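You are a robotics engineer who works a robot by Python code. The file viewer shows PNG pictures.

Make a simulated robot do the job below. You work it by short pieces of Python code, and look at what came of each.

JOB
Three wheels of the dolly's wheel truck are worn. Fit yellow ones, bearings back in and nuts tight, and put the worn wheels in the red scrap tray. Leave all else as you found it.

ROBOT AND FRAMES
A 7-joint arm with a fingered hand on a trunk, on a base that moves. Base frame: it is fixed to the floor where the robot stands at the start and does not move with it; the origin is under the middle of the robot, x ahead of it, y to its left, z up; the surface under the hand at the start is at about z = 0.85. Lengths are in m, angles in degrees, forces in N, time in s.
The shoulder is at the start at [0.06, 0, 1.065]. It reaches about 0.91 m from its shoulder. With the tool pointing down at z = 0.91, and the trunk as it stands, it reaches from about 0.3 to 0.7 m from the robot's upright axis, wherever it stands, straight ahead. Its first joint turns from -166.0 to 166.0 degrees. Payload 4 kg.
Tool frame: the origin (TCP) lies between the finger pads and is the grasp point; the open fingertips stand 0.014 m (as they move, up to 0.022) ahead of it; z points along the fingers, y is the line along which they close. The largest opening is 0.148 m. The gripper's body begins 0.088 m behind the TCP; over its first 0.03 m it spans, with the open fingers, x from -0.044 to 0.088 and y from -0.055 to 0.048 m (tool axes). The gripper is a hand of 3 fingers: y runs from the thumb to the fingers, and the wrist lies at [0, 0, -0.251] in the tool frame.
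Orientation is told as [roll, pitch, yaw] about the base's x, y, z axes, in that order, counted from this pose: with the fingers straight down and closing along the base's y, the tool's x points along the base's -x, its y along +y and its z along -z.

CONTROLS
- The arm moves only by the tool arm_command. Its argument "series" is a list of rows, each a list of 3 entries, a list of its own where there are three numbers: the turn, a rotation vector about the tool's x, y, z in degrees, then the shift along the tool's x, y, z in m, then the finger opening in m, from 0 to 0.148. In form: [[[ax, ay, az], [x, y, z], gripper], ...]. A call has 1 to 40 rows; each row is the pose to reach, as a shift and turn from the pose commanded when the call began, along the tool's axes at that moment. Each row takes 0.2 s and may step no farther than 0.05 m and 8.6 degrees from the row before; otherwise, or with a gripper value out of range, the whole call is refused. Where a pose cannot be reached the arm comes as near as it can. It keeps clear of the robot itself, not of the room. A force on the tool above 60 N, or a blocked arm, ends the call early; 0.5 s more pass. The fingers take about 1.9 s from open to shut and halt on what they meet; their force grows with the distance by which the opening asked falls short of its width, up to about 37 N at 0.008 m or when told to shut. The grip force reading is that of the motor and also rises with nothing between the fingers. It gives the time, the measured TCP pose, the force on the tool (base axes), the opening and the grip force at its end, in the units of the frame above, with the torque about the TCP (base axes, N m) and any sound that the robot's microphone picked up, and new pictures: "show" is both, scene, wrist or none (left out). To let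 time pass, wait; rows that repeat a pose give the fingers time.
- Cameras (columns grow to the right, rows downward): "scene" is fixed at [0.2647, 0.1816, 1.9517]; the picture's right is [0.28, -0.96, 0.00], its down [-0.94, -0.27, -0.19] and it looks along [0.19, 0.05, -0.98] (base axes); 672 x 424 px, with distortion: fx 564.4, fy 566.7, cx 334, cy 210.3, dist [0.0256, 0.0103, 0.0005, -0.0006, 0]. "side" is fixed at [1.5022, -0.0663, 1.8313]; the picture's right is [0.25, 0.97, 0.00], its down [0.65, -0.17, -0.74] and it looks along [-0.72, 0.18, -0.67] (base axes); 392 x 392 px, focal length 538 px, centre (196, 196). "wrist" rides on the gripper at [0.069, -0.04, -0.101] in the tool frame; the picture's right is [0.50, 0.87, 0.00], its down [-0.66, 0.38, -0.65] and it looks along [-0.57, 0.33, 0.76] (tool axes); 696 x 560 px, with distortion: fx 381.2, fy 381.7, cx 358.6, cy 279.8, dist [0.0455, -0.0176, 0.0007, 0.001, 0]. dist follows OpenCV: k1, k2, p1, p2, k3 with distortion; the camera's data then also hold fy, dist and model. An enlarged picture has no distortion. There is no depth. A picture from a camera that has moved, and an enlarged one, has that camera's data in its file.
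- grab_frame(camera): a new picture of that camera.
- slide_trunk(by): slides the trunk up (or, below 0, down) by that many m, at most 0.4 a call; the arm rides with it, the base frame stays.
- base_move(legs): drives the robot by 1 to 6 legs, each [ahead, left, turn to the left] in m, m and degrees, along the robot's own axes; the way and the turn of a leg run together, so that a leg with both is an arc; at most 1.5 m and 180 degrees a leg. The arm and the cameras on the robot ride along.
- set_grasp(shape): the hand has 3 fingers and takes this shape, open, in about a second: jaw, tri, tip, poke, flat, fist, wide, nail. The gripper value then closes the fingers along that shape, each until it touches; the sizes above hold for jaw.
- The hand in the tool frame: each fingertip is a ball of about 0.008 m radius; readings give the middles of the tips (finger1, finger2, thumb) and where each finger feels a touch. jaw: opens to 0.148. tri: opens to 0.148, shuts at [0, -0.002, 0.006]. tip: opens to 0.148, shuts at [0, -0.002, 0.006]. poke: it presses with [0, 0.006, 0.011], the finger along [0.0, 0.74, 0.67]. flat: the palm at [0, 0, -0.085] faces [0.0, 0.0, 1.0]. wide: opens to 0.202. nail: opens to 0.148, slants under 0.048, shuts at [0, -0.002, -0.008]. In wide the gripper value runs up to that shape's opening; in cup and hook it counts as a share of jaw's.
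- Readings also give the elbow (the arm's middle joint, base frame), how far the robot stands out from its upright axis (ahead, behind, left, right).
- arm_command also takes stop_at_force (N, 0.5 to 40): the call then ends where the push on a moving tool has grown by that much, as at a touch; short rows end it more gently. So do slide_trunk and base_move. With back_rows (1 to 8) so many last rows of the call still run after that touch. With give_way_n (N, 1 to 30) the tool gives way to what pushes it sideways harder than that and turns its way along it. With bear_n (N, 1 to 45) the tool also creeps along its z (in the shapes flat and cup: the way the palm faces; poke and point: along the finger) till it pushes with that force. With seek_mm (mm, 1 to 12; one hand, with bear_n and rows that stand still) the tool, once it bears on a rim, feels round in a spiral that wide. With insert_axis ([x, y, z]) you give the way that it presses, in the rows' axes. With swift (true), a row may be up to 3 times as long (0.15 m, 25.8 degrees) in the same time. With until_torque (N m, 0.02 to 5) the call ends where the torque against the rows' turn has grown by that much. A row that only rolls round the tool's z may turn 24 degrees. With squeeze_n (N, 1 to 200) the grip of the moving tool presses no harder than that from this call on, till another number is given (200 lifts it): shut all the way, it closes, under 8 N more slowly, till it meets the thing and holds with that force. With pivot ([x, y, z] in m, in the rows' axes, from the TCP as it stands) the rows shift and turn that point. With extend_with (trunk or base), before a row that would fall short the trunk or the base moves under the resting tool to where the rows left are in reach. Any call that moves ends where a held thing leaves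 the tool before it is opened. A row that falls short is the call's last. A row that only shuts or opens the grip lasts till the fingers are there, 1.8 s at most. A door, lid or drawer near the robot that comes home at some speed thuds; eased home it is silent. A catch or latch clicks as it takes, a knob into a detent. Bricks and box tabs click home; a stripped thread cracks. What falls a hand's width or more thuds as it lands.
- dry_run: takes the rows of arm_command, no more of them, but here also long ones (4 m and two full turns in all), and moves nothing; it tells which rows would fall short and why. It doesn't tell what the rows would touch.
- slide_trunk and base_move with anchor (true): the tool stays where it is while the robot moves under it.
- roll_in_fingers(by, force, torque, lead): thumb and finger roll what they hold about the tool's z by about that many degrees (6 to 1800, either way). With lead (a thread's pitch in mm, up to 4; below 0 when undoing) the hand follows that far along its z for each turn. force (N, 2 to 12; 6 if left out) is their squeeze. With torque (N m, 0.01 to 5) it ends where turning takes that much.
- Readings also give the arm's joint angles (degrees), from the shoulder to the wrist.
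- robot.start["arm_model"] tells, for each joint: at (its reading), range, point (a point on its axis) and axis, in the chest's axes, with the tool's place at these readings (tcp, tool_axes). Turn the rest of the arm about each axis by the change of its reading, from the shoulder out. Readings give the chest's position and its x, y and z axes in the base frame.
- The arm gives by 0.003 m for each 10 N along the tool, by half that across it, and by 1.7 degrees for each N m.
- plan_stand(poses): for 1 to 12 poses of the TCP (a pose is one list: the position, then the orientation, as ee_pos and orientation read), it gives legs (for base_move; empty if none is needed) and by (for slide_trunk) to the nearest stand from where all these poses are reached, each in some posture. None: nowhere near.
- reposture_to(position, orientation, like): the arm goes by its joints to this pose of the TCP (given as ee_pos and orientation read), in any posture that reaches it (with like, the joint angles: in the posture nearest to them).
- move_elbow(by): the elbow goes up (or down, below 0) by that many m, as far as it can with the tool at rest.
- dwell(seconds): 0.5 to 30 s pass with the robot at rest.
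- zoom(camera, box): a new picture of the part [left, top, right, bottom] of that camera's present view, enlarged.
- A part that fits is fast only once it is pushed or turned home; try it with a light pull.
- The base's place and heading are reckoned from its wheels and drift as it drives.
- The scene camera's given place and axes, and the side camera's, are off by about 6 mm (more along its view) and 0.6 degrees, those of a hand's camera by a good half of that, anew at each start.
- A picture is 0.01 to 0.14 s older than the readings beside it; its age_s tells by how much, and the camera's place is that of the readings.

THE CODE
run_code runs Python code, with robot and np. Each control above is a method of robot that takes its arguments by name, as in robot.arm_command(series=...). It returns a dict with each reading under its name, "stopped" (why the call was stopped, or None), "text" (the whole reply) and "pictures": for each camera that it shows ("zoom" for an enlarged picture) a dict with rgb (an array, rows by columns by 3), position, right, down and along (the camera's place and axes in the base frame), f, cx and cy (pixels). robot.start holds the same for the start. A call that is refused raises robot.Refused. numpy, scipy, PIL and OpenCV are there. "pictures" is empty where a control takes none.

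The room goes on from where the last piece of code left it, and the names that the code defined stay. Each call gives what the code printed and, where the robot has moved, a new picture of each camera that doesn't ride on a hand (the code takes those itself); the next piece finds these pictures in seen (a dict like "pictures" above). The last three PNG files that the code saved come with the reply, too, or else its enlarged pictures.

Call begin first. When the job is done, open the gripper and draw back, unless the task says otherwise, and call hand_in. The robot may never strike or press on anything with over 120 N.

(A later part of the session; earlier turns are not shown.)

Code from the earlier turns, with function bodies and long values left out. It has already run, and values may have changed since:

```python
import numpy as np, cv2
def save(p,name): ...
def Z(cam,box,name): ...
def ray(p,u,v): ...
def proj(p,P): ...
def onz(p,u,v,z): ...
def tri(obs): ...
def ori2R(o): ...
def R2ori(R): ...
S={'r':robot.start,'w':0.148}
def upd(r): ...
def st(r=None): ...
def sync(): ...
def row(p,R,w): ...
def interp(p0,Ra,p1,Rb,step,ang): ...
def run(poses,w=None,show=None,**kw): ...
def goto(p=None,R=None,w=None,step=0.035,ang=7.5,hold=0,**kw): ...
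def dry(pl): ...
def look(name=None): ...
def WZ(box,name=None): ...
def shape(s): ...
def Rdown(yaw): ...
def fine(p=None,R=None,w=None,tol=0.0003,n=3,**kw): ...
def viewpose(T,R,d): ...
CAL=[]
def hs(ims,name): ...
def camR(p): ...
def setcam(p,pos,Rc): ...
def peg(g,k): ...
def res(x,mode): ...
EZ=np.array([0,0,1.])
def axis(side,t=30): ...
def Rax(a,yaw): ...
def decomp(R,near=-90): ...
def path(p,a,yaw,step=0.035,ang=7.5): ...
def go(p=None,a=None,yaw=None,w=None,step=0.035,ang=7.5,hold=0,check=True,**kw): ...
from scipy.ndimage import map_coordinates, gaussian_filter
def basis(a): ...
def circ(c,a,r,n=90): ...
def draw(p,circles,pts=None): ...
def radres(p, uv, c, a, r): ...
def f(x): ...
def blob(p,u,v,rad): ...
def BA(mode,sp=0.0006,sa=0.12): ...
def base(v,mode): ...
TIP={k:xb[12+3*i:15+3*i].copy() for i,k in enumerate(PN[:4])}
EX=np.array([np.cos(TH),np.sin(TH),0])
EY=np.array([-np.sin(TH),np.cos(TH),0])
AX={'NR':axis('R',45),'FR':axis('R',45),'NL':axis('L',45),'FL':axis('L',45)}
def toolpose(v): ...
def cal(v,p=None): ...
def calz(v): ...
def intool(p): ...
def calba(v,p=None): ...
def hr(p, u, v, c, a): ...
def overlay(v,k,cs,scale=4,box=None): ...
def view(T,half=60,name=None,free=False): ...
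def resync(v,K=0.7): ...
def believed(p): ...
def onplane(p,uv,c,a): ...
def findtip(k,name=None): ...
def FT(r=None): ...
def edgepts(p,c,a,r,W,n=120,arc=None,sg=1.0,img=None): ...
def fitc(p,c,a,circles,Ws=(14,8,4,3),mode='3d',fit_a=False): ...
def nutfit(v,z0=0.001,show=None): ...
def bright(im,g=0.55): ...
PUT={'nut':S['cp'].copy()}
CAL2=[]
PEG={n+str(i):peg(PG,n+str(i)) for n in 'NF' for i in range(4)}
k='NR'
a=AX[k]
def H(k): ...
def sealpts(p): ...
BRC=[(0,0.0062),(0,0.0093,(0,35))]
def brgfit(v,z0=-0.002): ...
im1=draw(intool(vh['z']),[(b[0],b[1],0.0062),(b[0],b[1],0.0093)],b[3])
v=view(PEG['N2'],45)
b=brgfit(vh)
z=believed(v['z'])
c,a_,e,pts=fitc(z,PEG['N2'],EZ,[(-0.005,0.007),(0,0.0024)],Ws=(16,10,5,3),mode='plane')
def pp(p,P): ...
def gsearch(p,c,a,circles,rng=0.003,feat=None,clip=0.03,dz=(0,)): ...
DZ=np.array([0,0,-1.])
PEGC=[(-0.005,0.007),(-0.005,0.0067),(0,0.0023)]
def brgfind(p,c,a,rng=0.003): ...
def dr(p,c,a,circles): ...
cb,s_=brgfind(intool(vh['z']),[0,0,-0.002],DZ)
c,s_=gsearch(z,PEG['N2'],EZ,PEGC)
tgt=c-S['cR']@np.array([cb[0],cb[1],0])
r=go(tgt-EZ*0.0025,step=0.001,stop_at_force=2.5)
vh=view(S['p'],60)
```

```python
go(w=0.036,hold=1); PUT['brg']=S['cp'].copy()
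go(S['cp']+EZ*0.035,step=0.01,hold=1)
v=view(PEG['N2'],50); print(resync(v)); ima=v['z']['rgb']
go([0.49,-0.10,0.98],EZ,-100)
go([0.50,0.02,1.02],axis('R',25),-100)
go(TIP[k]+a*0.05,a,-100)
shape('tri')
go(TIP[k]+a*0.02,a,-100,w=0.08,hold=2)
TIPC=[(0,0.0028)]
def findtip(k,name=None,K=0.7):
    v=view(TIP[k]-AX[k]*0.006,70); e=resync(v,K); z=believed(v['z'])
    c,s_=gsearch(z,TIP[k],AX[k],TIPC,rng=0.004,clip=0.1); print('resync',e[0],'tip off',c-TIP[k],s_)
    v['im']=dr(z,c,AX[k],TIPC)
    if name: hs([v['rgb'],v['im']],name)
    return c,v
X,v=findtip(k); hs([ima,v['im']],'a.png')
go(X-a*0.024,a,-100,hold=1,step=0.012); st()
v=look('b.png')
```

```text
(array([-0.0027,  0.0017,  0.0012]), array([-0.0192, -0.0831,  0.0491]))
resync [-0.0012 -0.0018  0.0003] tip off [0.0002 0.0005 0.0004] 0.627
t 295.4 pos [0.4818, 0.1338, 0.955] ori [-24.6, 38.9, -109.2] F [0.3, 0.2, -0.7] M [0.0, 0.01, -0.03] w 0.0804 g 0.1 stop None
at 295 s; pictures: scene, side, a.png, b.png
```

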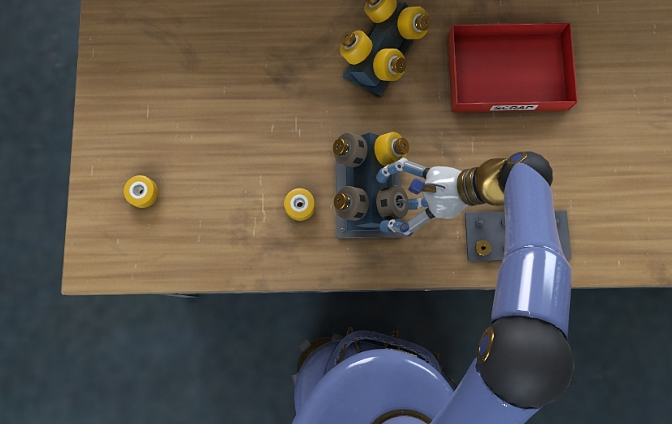

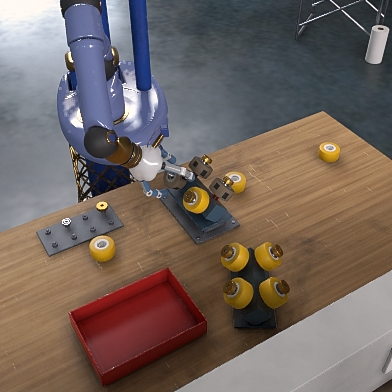

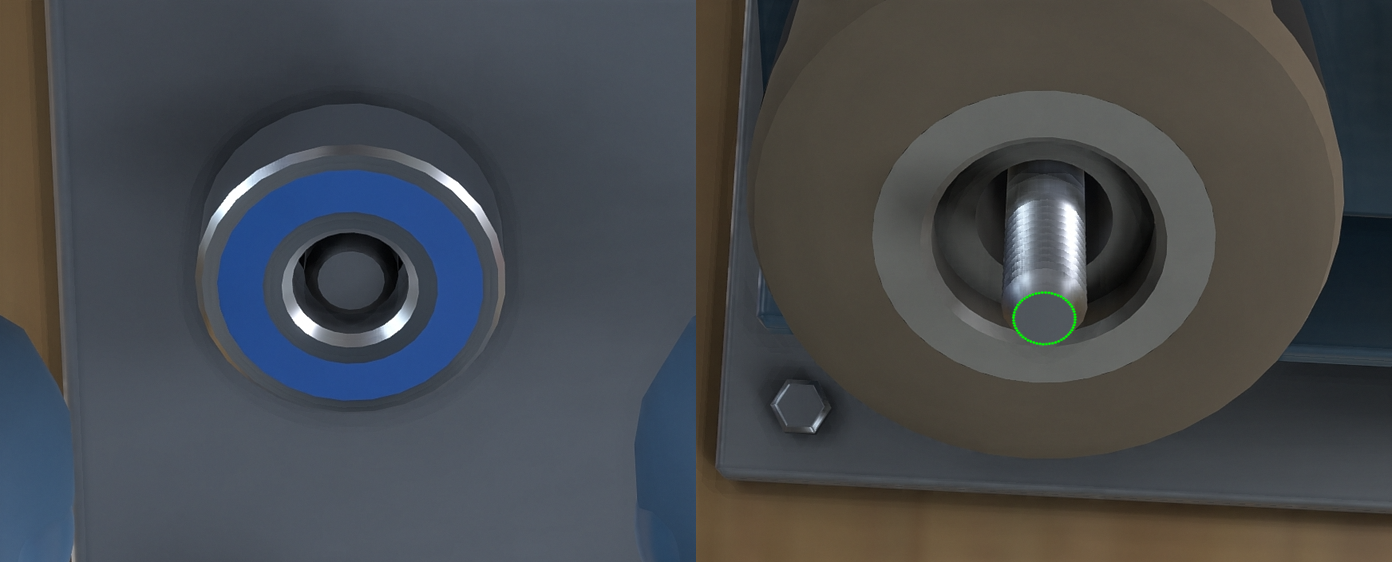

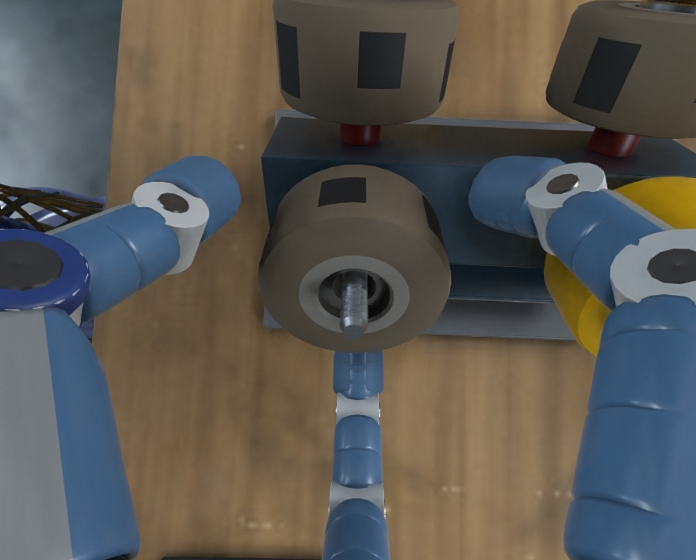

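```python
r=go(w=0.0,hold=2,squeeze_n=10); print(H(k),FT(),r.get('touch'),r['width'],r['grasp_force'])
for d in [0.008,0.02]:
    r=go(S['cp']+a*d,step=0.003,hold=2); print(H(k),FT(),r['width'],r['grasp_force'])
v=look(); u=proj(seen['side'],TIP[k])[0]; pz=Z('side',[int(u[0]-25),int(u[1]-25),int(u[0]+40),int(u[1]+40)],'b.png')
u=proj(seen['scene'],TIP[k])[0]; pz2=Z('scene',[int(u[0]-65),int(u[1]-35),int(u[0]+45),int(u[1]+35)],'c.png')
hs([v['rgb'],pz['rgb']],'b.png')
```

```text
-0.0247 (array([ 0. , -0. , -0.3]), array([-0.01,  0.04,  0.  ])) [[0.0257, 0.0145, 0.0056], [-0.0273, 0.0144, 0.0051], [-0.0012, -0.0289, 0.0057]] 0.054 10.0
-0.0169 (array([-0.3, -0.1,  0.5]), array([ 0.04,  0.01, -0.03])) 0.0538 10.0
0.002 (array([-0.6, -0.2,  0.5]), array([0.  , 0.01, 0.03])) 0.0538 9.8
at 300 s; pictures: scene, side, c.png, b.png
```

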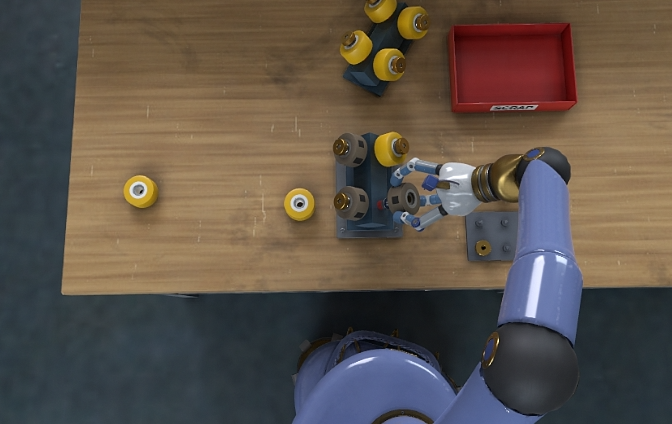

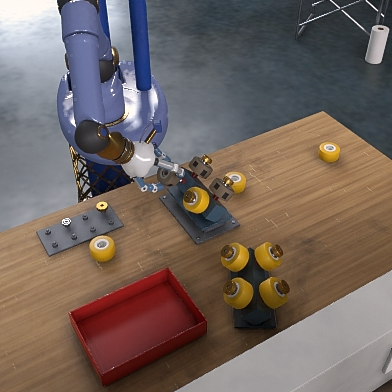

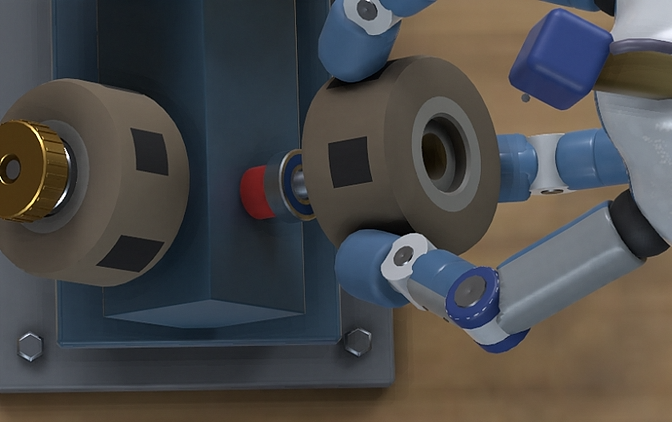

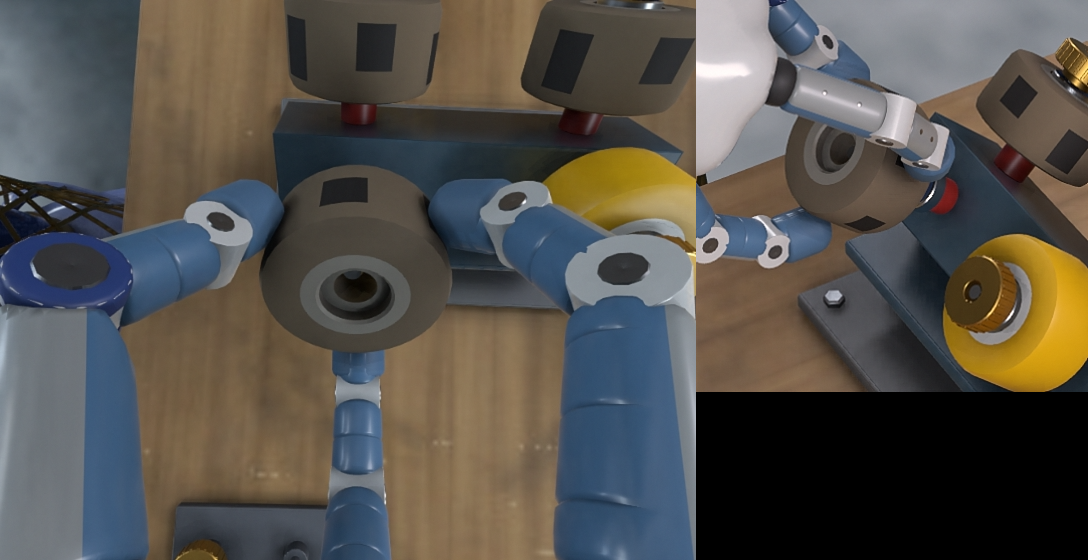

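```python
r=go(TIP[k]+a*0.035,step=0.005); r=go(TIP[k]+a*0.075,hold=2); print(H(k),FT(),r['width'])
v=view(TIP[k]-a*0.03,75); print(resync(v)); hs([v['rgb'],v['z']['rgb']],'a.png'); vbare=v
sc=seen['scene']
# scene-camera correction from known points
print('scene err',[ (onz(sc,*uv,P[2])-P).round(4) for uv,P in [((483,248),np.array([0.4605,-0.0537,0.8786])),((341,146),TIP['FL']),((402,147),TIP['FR'])]])
print('edge',onz(sc,100,293,0.85),onz(sc,500,289,0.85),onz(sc,300,291,0.85)@EX)
for uv in [(453,26),(572,23),(577,103),(457,106)]: print('rim',onz(sc,*uv,0.895))
for uv in [(451,38),(565,36),(570,110),(452,112)]: print('floor',onz(sc,*uv,0.852))
for x,t in [(0.72,0),(0.78,0),(0.78,15),(0.78,25),(0.8,25),(0.82,30)]:
    aa=EZ*np.cos(np.radians(t))-np.array([1,0,0])*np.sin(np.radians(t))
    print(x,t,dry([([0.6,-0.02,1.0],Rax(aa,-100)),([x,-0.02,0.95],Rax(aa,-100)),([x,-0.02,0.885],Rax(aa,-100))]).split('\nfingertips')[0])
```

```text
0.0744 (array([-0.6, -0.1,  0.5]), array([0.01, 0.01, 0.03])) 0.0538
(array([ 0.0004,  0.0012, -0.0004]), array([-0.0229,  0.3063, -0.2434]))
scene err [array([0.0169, 0.0006, 0.    ]), array([ 0.0176, -0.0034,  0.    ]), array([0.0123, 0.0034, 0.    ])]
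edge [0.1939 0.6294 0.85  ] [ 0.4148 -0.1089  0.85  ] 0.36574488195963273
rim [0.898 0.113 0.895]
rim [ 0.9698 -0.1166  0.895 ]
rim [ 0.805 -0.161  0.895]
rim [0.7341 0.0642 0.895 ]
floor [0.8961 0.1076 0.852 ]
floor [ 0.9656 -0.1208  0.852 ]
floor [ 0.8083 -0.1643  0.852 ]
floor [0.7378 0.0662 0.852 ]
0.72 0 would fall short: row 2, 3 (row 2: the arm is stretched; short by 0.013 m and 0.0 degrees; another posture of the arm reaches the last pose; with extend_with the robot looks for a place from which the rows are in reach)
0.78 0 would fall short: row 2, 3 (row 2: the arm is stretched; short by 0.079 m and 0.0 degrees; no clear posture reaches the last pose from here; it does with the base 0.2 m ahead and 0.0 to the left; it does with the tool turned by [-5.0, -30.0, 0.0] degrees about the base axes; with extend_with the robot looks for a place from which the rows are in reach)
0.78 15 would fall short: row 2 (row 2: the arm is stretched; short by 0.004 m and 0.0 degrees; another posture of the arm reaches the last pose; with extend_with the robot looks for a place from which the rows are in reach)
0.78 25 every row is in reach
0.8 25 every row is in reach
0.82 30 every row is in reach
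at 303 s; pictures: scene, side, a.png
```

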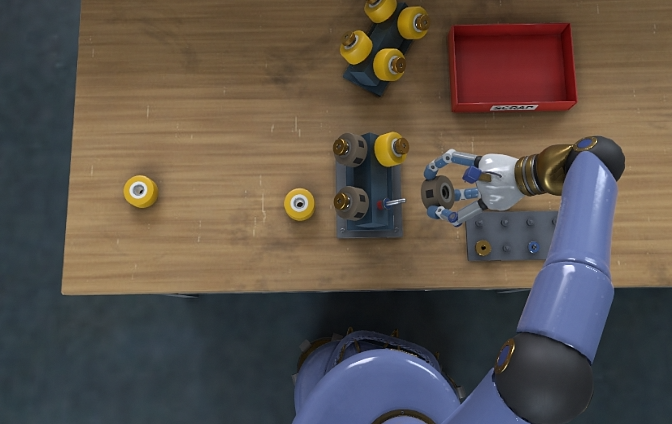

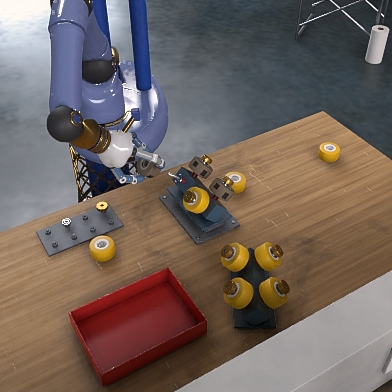

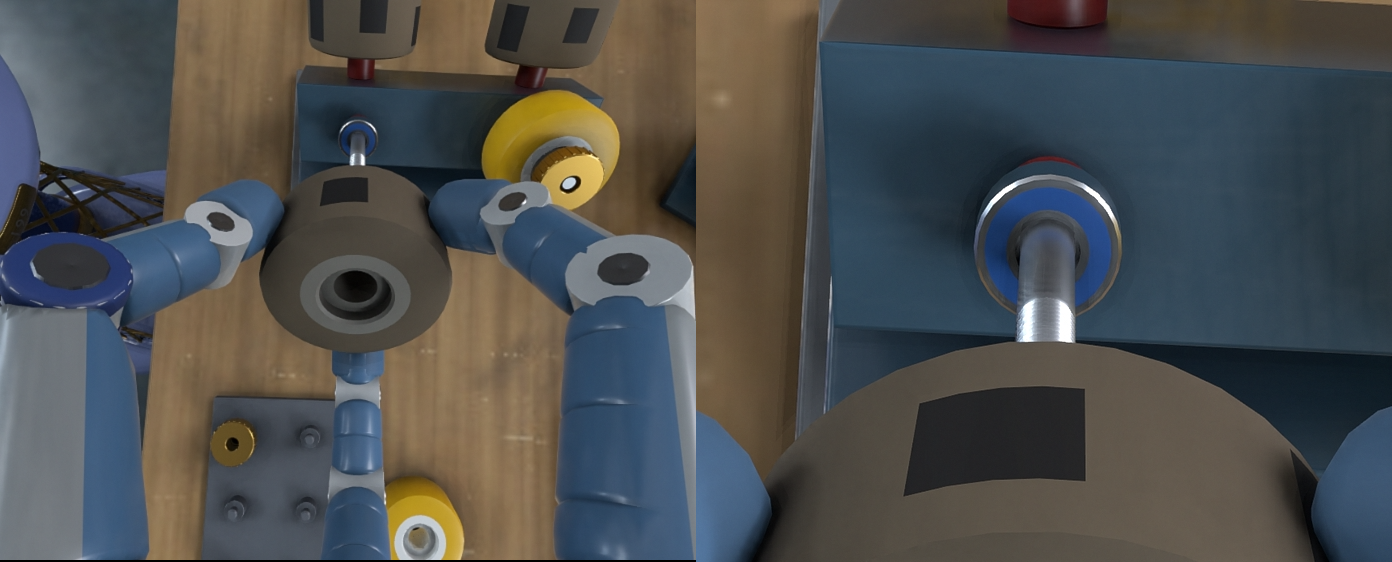

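```python
def T(x,y,z): return EX*x+EY*y+EZ*z
def lean(t,az=0): return EZ*np.cos(np.radians(t))-np.array([np.cos(np.radians(az)),np.sin(np.radians(az)),0])*np.sin(np.radians(t))
go([0.54,0.02,1.04],axis('R',25),-80)
go([0.66,-0.06,1.0],lean(10),-30,hold=2)
vt1=look(); resync(vt1)
go([0.74,-0.02,1.0],lean(25),-150,hold=2)
vt2=look(); resync(vt2)
def tr(v):
    p=cal(v); im=p['rgb'].copy()
    for z_,col in [(0.895,(0,255,0)),(0.852,(0,255,255))]:
        C=[T(0.705,-0.145,z_),T(0.705,-0.381,z_),T(0.877,-0.381,z_),T(0.877,-0.145,z_)]
        for i in range(4):
            for u in proj(p,np.linspace(C[i],C[(i+1)%4],25)):
                if np.all(np.abs(u)<2000): cv2.circle(im,(int(u[0]),int(u[1])),1,col,-1)
    return im
hs([tr(vt1),tr(vt2)],'a.png'); hs([tr(CAL[1]),tr(CAL[2])],'b.png'); print(S['r']['joint angles'])
```

```text
[-9.8, 43.8, -22.0, 64.9, 21.7, 49.2, 46.1]
at 311 s; pictures: scene, side, a.png, b.png
```

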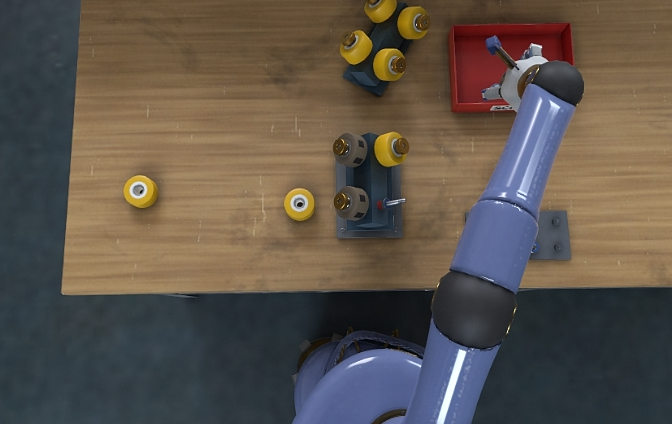

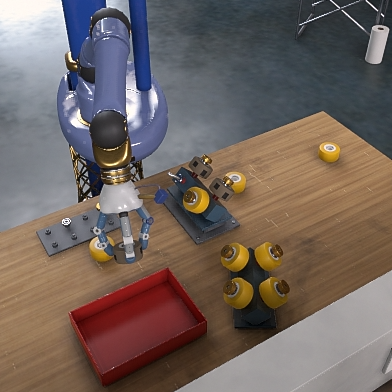

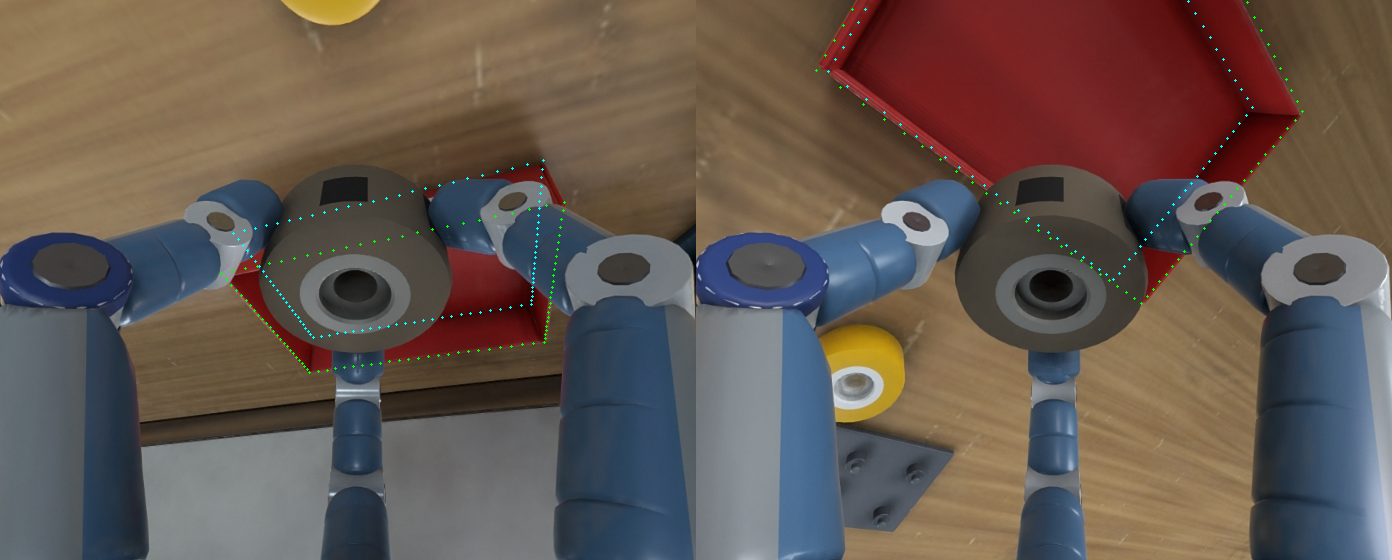

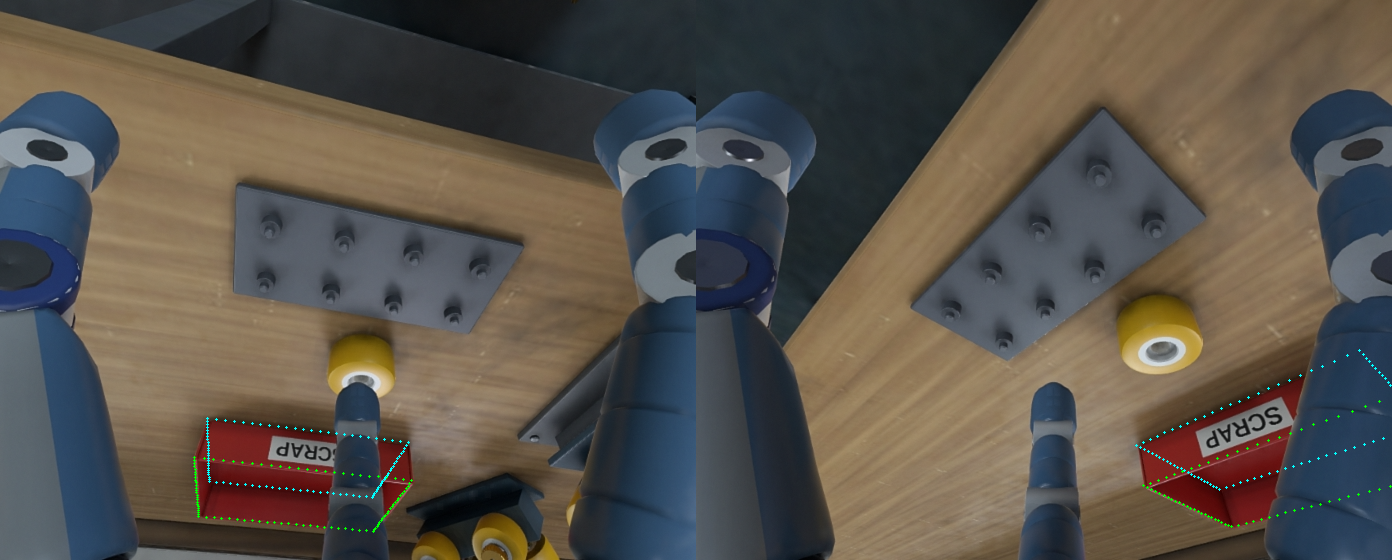

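```python
aa=lean(35); P=T(0.812,-0.263,0.885)
print(dry([(P+[-0.02,0,0.07],Rax(aa,-150)),(P,Rax(aa,-150))]).split('\nfingertips')[0])
go(P+[-0.02,0,0.07],aa,-150)
go(P+[0,0,0.02],aa,-150,hold=1)
r=go(P-[0,0,0.008],step=0.003,stop_at_force=3); st()
v=look('a.png')
```

```text
every row is in reach
STOPPED: stopped in row 8: the force on the tool changed by as much as was asked; the commanded pose now lies on the row's line, as far along as the tool got
t 315.9 pos [0.8526, -0.0179, 0.889] ori [19.3, 29.8, -144.5] F [1.4, 0.3, 2.0] M [0.0, 0.02, 0.0] w 0.0538 g 10.0 stop stopped in row 8: the force on the tool changed by as much as was asked; the commanded pose now lies on the row's line, as far along as the tool got
at 316 s; pictures: scene, side, a.png
```

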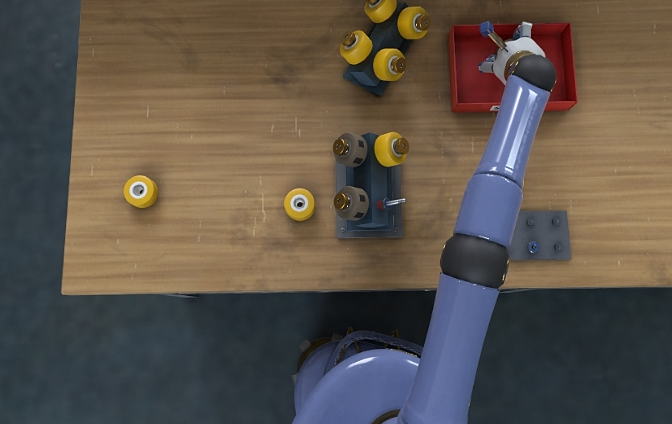

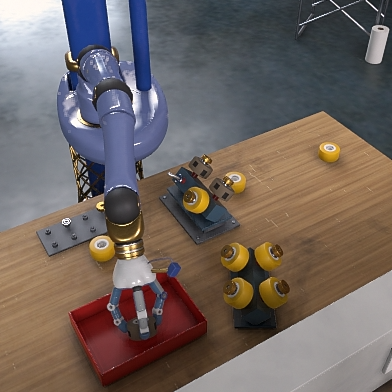

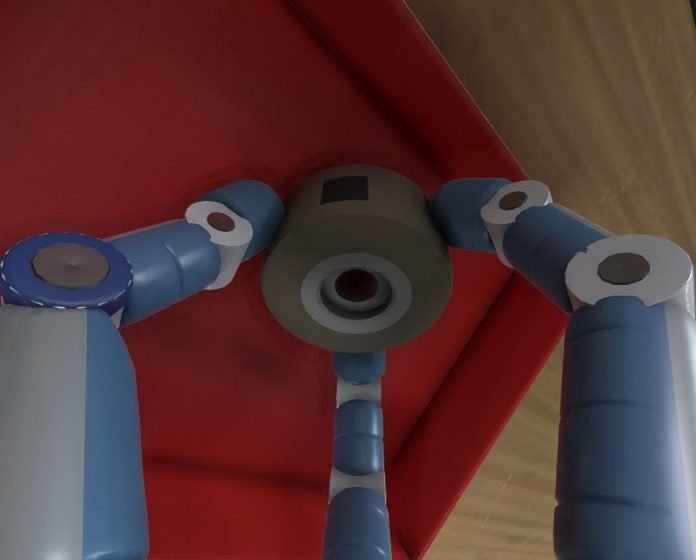

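```python
r=go(w=0.075,hold=2); print([l for l in r['text'].split('\n') if 'sound' in l]); 
go(S['cp']+aa*0.03+EZ*0.02,step=0.012); go(S['cp']+np.array([-0.05,0,0.05]),hold=1); va=look()
YW={}
p=calba(CAL2[0],CAL2[0]['z']); p2=calba(CAL2[2],CAL2[2]['z']); p3=calba(CAL[4],CAL[4]['z'])
print(tri([(p,613,262),(p2,80,409),(p3,366,111)]))
YW['R']=tri([(p,613,262),(p2,80,409),(p3,366,111)])[0]
go(YW['R']+EZ*0.09,EZ,-100,w=0.085)
go(YW['R']+EZ*0.03,EZ,-100,hold=2)
v=view(YW['R']-EZ*0.008,100); print(resync(v)); vy=v
hs([va['rgb'],v['z']['rgb']],'a.png')
```

```text
[]
(array([ 0.5999, -0.0713,  0.8818]), [0.0002, 0.0003, 0.0004])
(array([-0.0009,  0.0002, -0.0016]), array([ 0.1757,  0.1412, -0.5174]))
at 323 s; pictures: scene, side, a.png
```

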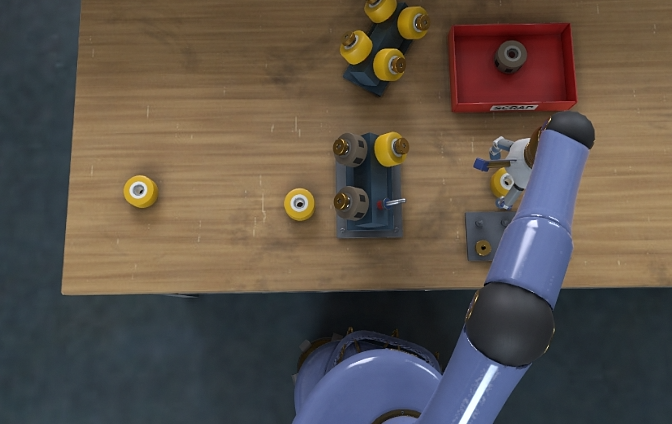

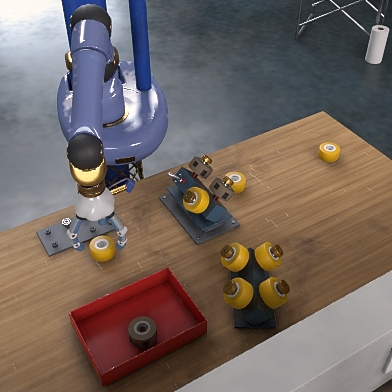

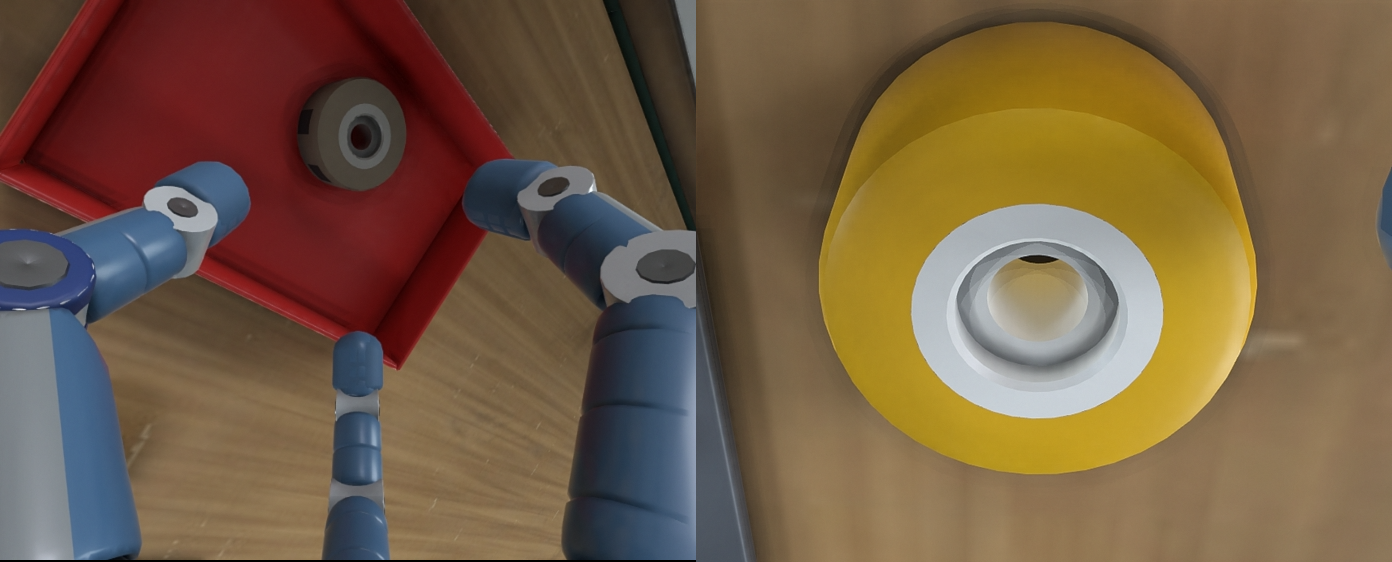

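```python
def whitefeat(p):
    im=p['rgb'].astype(float); return np.clip((im[...,2]/(im[...,0]+5)-0.2)/0.7,0,1)
def hubfit(p,c,a,fit_a=False,rng=0.006,r_=0.017):
    c,s_=gsearch(p,c,a,[(0,r_)],rng,feat=whitefeat(p),clip=0.3)
    q=dict(p); q['rgb']=np.repeat((whitefeat(p)*200+30)[...,None],3,2)
    c3,a3,e,pts=fitc(q,c,a,[(0,r_)],Ws=(6,4,3),fit_a=fit_a)
    return c,c3,a3,round(e,3),s_
z=believed(vy['z']); h=hubfit(z,YW['R'],EZ); print(h)
X=h[0]
go(X+EZ*0.012,EZ,-100,w=0.075,hold=1)
go(X-EZ*0.010,hold=1,step=0.008); st()
r=go(w=0.0,hold=2,squeeze_n=12); print(FT(),r.get('touch'),r['width'],r['grasp_force'])
go(S['cp']+EZ*0.06,step=0.012,hold=1); st()
vh=view(S['cp']+EZ*0.005,100); p=intool(vh['z']); h=hubfit(p,[0,0,-0.010],DZ,fit_a=True); print(h)
hs([vh['rgb'],dr(p,h[1],h[2],[(0,0.017),(0,0.012)])],'a.png')
```

```text
(array([ 0.5993, -0.0729,  0.8818]), array([ 0.5989, -0.0715,  0.8843]), array([0., 0., 1.]), 0.002, 0.445)
t 325.0 pos [0.6, -0.0727, 0.8725] ori [-0.1, 0.1, -100.0] F [0.1, -0.2, 0.5] M [0.03, -0.03, -0.01] w 0.0751 g 0.1 stop None
(array([-0.2,  0. , -0. ]), array([-0.03, -0.  ,  0.01])) [[0.0266, 0.0157, 0.0049], [-0.0257, 0.0148, 0.0049], [0.0001, -0.029, 0.0061]] 0.0552 12.0
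t 328.1 pos [0.6006, -0.0711, 0.9313] ori [0.0, 0.1, -100.0] F [0.2, 1.0, -0.4] M [0.01, 0.0, 0.0] w 0.0552 g 11.8 stop None
(array([ 0.0005, -0.0001, -0.01  ]), array([ 0.0007, -0.0002, -0.0102]), array([ 0.0043, -0.0142, -0.9999]), 0.002, 0.72)
at 328 s; pictures: scene, side, a.png
```

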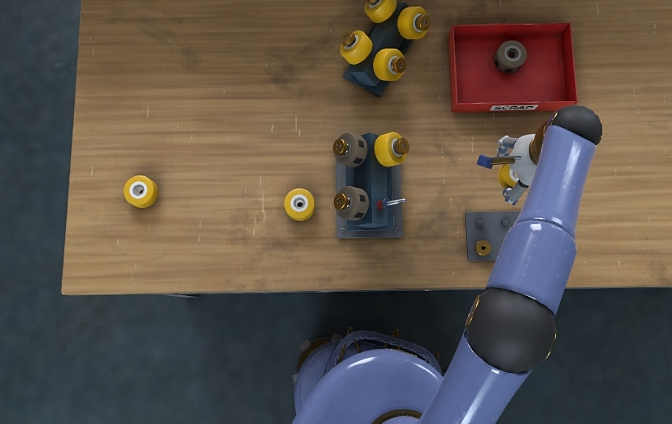

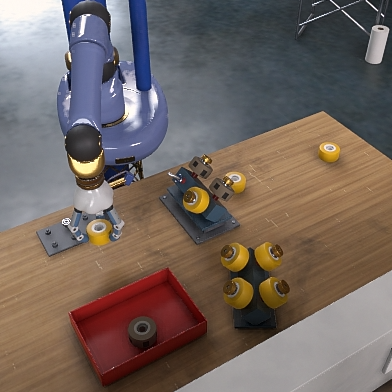

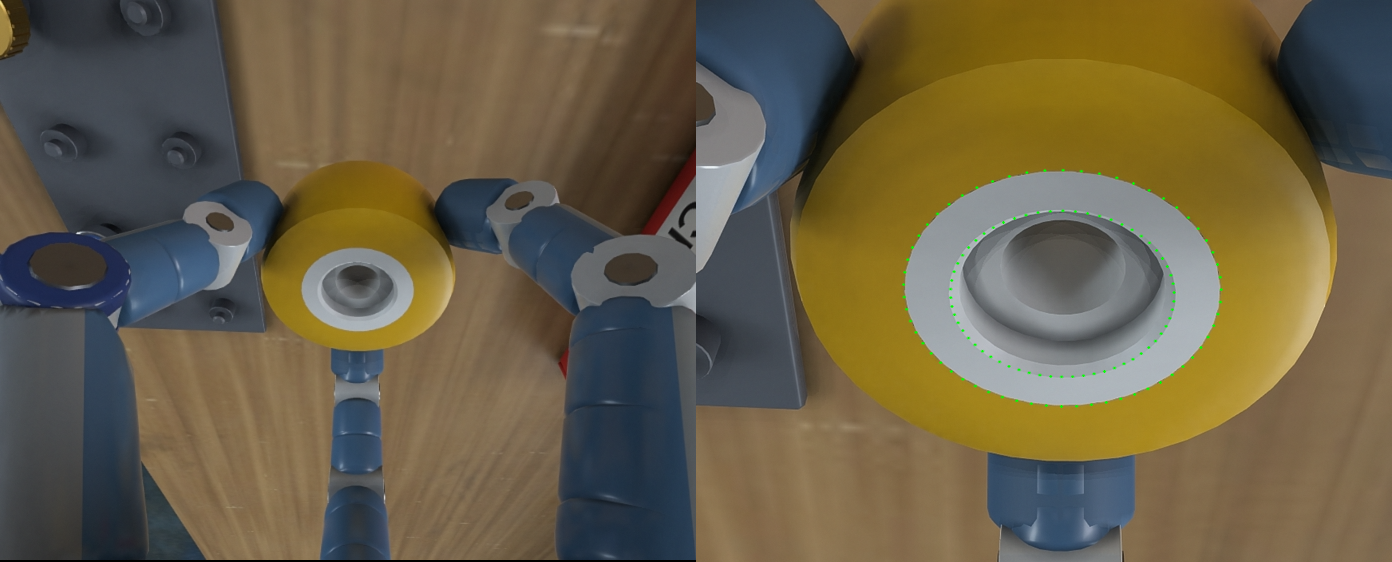

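```python
go([0.56,-0.02,1.0],axis('R',15),-100)
go(TIP[k]+a*0.09,a,-100)
go(TIP[k]+a*0.065,a,-100,hold=2)
def findinner(k,K=0.7):
    a=AX[k]; B=TIP[k]-a*0.042
    v=view(B,45); e=resync(v,K); z=believed(v['z']); c,s_=brgfind(z,B,a,0.005); print('resync',e[0],'inner off',c-B,s_)
    v['im']=dr(z,c,a,[(0,0.0061),(0,0.0093)]); return c+a*0.042,v
def heldwheel():
    vh=view(S['cp']-S['cR'][:,2]*0.005,100); p=intool(vh['z']); h=hubfit(p,[0,0,-0.010],DZ,fit_a=True); print('held',h[1]*1000,h[2],h[3:])
    vh['im']=dr(p,h[1],h[2],[(0,0.017)]); return h[1],h[2],vh
X,v=findinner(k); hc,ha,vh=heldwheel()
hs([v['im'],vh['im']],'a.png')
zz=cal(vbare,vbare['z']); print(brgfind(zz,TIP[k]-a*0.042,a,0.005)[0]-(TIP[k]-a*0.042))
```

```text
resync [ 0.0004  0.0026 -0.0007] inner off [-0.0007 -0.0013 -0.0011] 0.452
held [ 0.9371 -0.2484 -9.8561] [ 0.0154 -0.0093 -0.9998] (0.002, 0.708)
[ 0.0004 -0.0003 -0.0004]
at 332 s; pictures: scene, side, a.png
```

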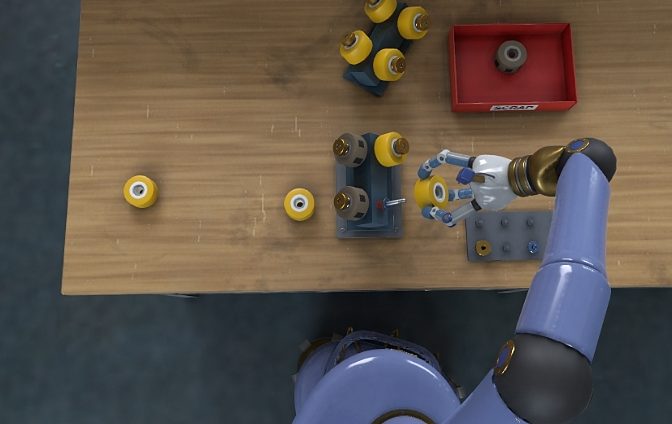

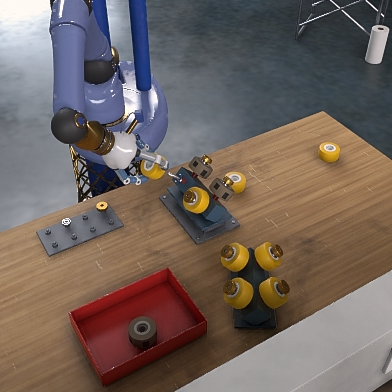

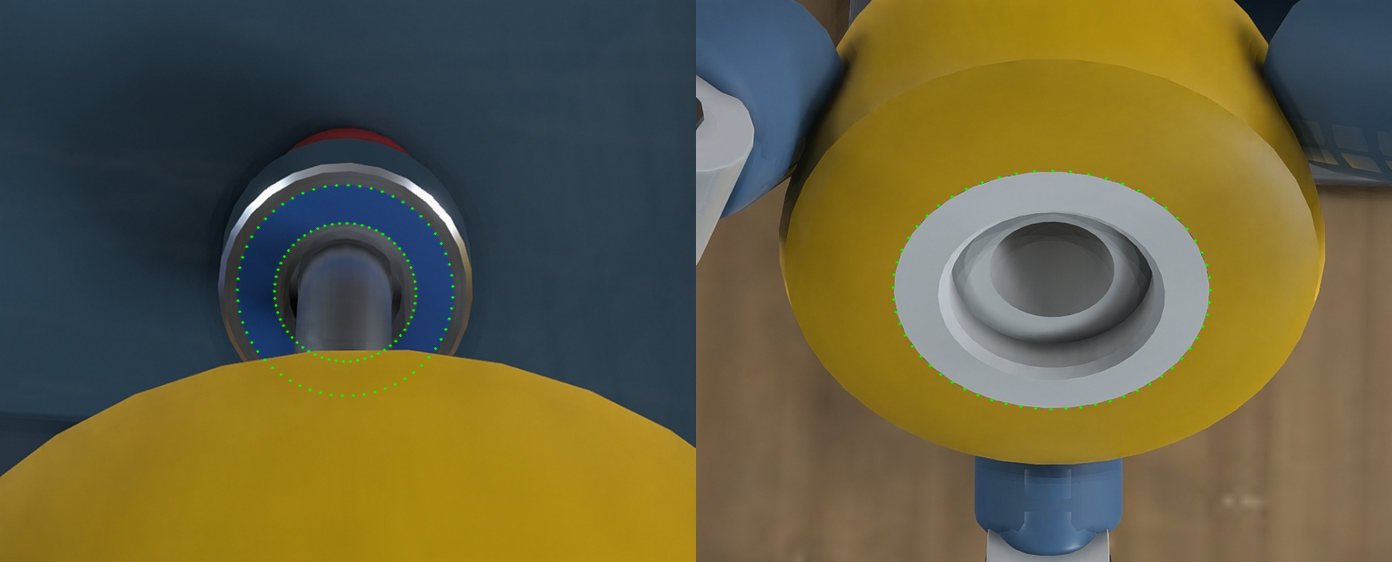

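```python
off=np.array([hc[0],hc[1],0]); tgt=X-S['cR']@off
go(tgt+a*0.028,a,-100,hold=1,step=0.02)
r=go(tgt-a*0.014,step=0.004,hold=1,stop_at_force=4); print(H(k),FT())
hc,ha,vh=heldwheel(); print(resync(vh,0.5)); p=intool(vh['z']); zt=(S['cp']-TIP[k])@a
ct,s_=gsearch(p,[0,0,zt],DZ,TIPC,rng=0.004,clip=0.1); print('tip in tool',ct*1000,s_)
hs([vh['rgb'],draw(p,[(hc,ha,0.017),(ct,DZ,0.0028)])],'a.png')
```

```text
-0.0136 (array([-1.5, -0.5,  0.6]), array([-0.  , -0.01, -0.01]))
held [ 1.0912 -0.2654 -9.8992] [ 0.015  -0.0089 -0.9998] (0.002, 0.706)
(array([ 0.0011, -0.0004, -0.001 ]), array([-0.0015,  0.3244, -0.1163]))
tip in tool [  3.238   -0.7877 -14.0803] 0.838
at 336 s; pictures: scene, side, a.png
```

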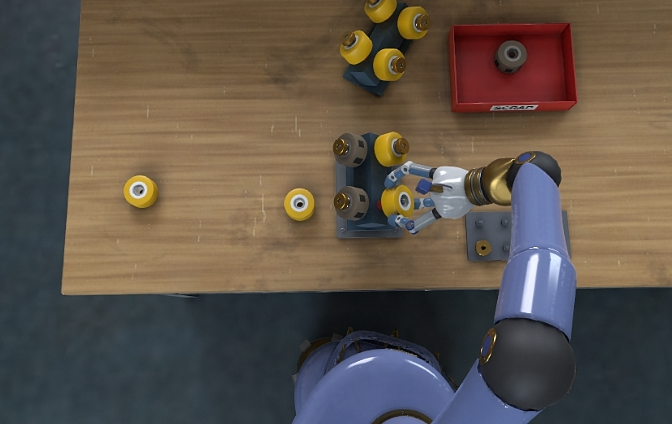

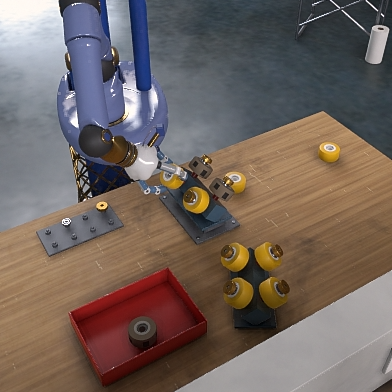

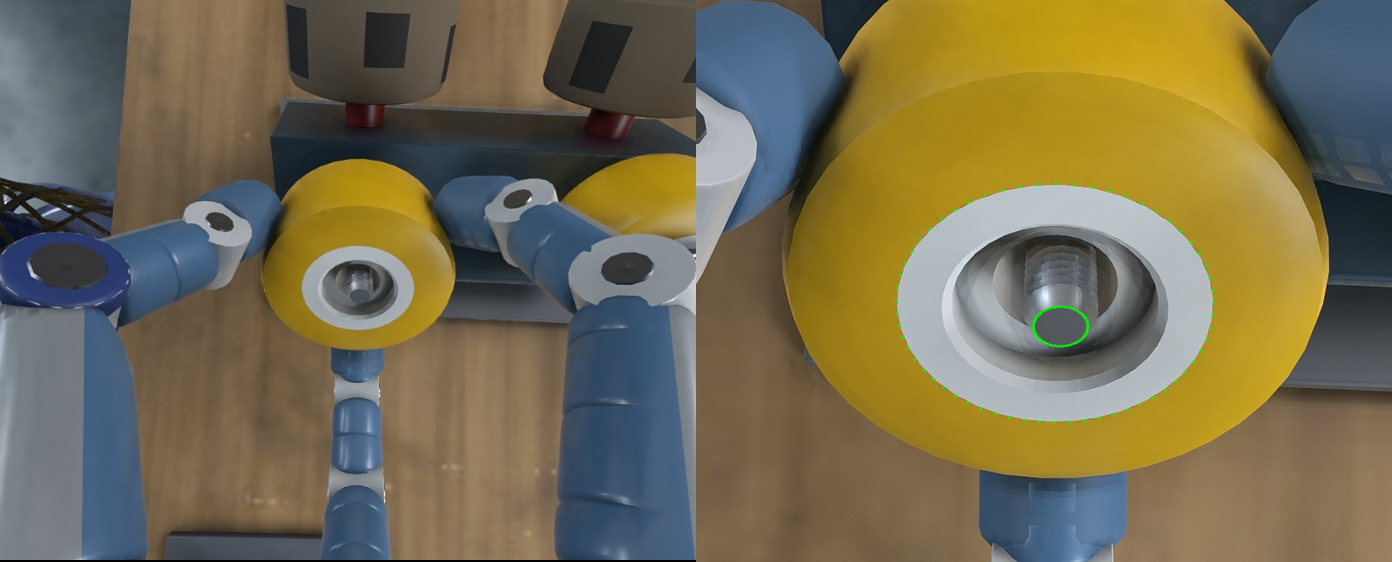

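```python
go(S['cp']+S['cR']@np.array([0.0022,-0.0007,0]),hold=2); print(H(k),FT())
r=go(S['cp']-a*0.014,step=0.0012,stop_at_force=5); print(H(k),FT())
r=go(hold=6,bear_n=5); print(H(k),FT(),[l for l in r['text'].split('\n') if 'sound' in l])
hc,ha,vh=heldwheel(); p=intool(vh['z']); zt=(toolpose(vh)[0]-TIP[k])@a
ct,s_=gsearch(p,[0,0,zt],DZ,TIPC,rng=0.004,clip=0.1); print('tip in tool',ct*1000,s_)
hs([vh['rgb'],draw(p,[(hc,ha,0.017),(ct,DZ,0.0028)])],'a.png')
```

```text
-0.0134 (array([-0.8,  0.3,  0.6]), array([-0.02, -0.02, -0.02]))
STOPPED: stopped in row 12: the force on the tool changed by as much as was asked; the commanded pose now lies on the row's line, as far along as the tool got
-0.0252 (array([0.1, 0.1, 0.8]), array([-0.  ,  0.06, -0.04]))
-0.024 (array([ 0.2, -0.2, -3.4]), array([0.01, 0.01, 0.02])) []
held [  0.7224  -0.6708 -10.4682] [ 0.0087 -0.0139 -0.9999] (0.001, 0.628)
tip in tool [  0.6399   0.0164 -24.6611] 0.879
at 341 s; pictures: scene, side, a.png
```

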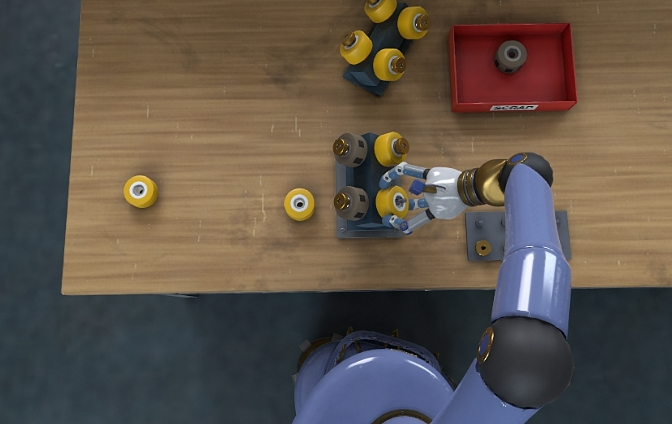

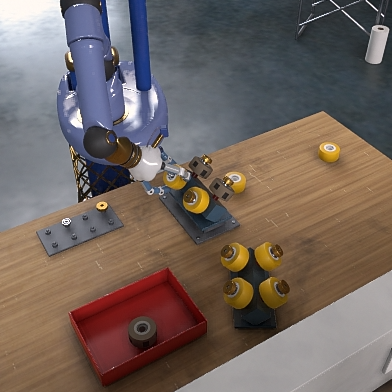

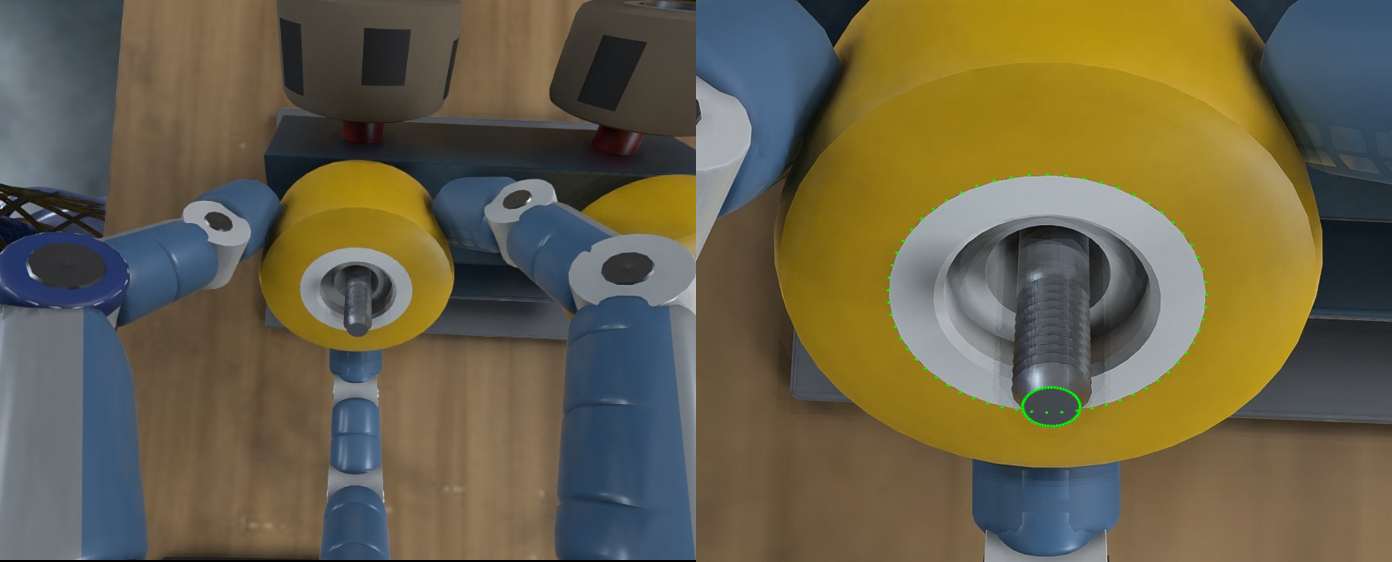

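```python
go(S['cp']+a*0.0005,w=0.075,hold=3,check=False)
go(TIP[k]+a*0.025,a,-100,step=0.012,hold=2)
X,v=findtip(k); z=believed(v['z']); print(hubfit(z,X-a*0.0146,a)[0]-(X-a*0.0146)); ima=v['im']
go(TIP[k]+a*0.06,a,-100)
shape('nail')
go([0.50,0.02,1.01],axis('R',25),-100,w=0.034)
B=PEG['N2']+EZ*0.002
go(B+EZ*0.07,EZ,-100)
go(B+EZ*0.018,EZ,-100,hold=2)
def findbrg(B,K=0.7):
    v=view(B,45); e=resync(v,K); z=believed(v['z']); c,s_=brgfind(z,B,EZ,0.005)
    q=dict(z); q['rgb']=np.repeat((gaussian_filter(sealpts(z).astype(float),0.7)*100+100)[...,None],3,2)
    c3,_,e3,pts=fitc(q,c,EZ,[(0,0.0061),(0,0.0093)],Ws=(4,3))
    print('resync',e[0],'brg off',c-B,s_,'3d',c3-B); v['im']=dr(z,c,EZ,[(0,0.0061),(0,0.0093)]); return c,v
c,v=findbrg(B); hs([ima,v['im']],'a.png')
```

```text
resync [-0.0004  0.001  -0.0015] tip off [ 0.0002  0.     -0.0001] 0.823
[ 0.     -0.0009 -0.0008]
resync [ 0.0006  0.0008 -0.0021] brg off [-0.0008 -0.0001  0.    ] 0.508 3d [-0.001   0.0006  0.001 ]
at 351 s; pictures: scene, side, a.png
```

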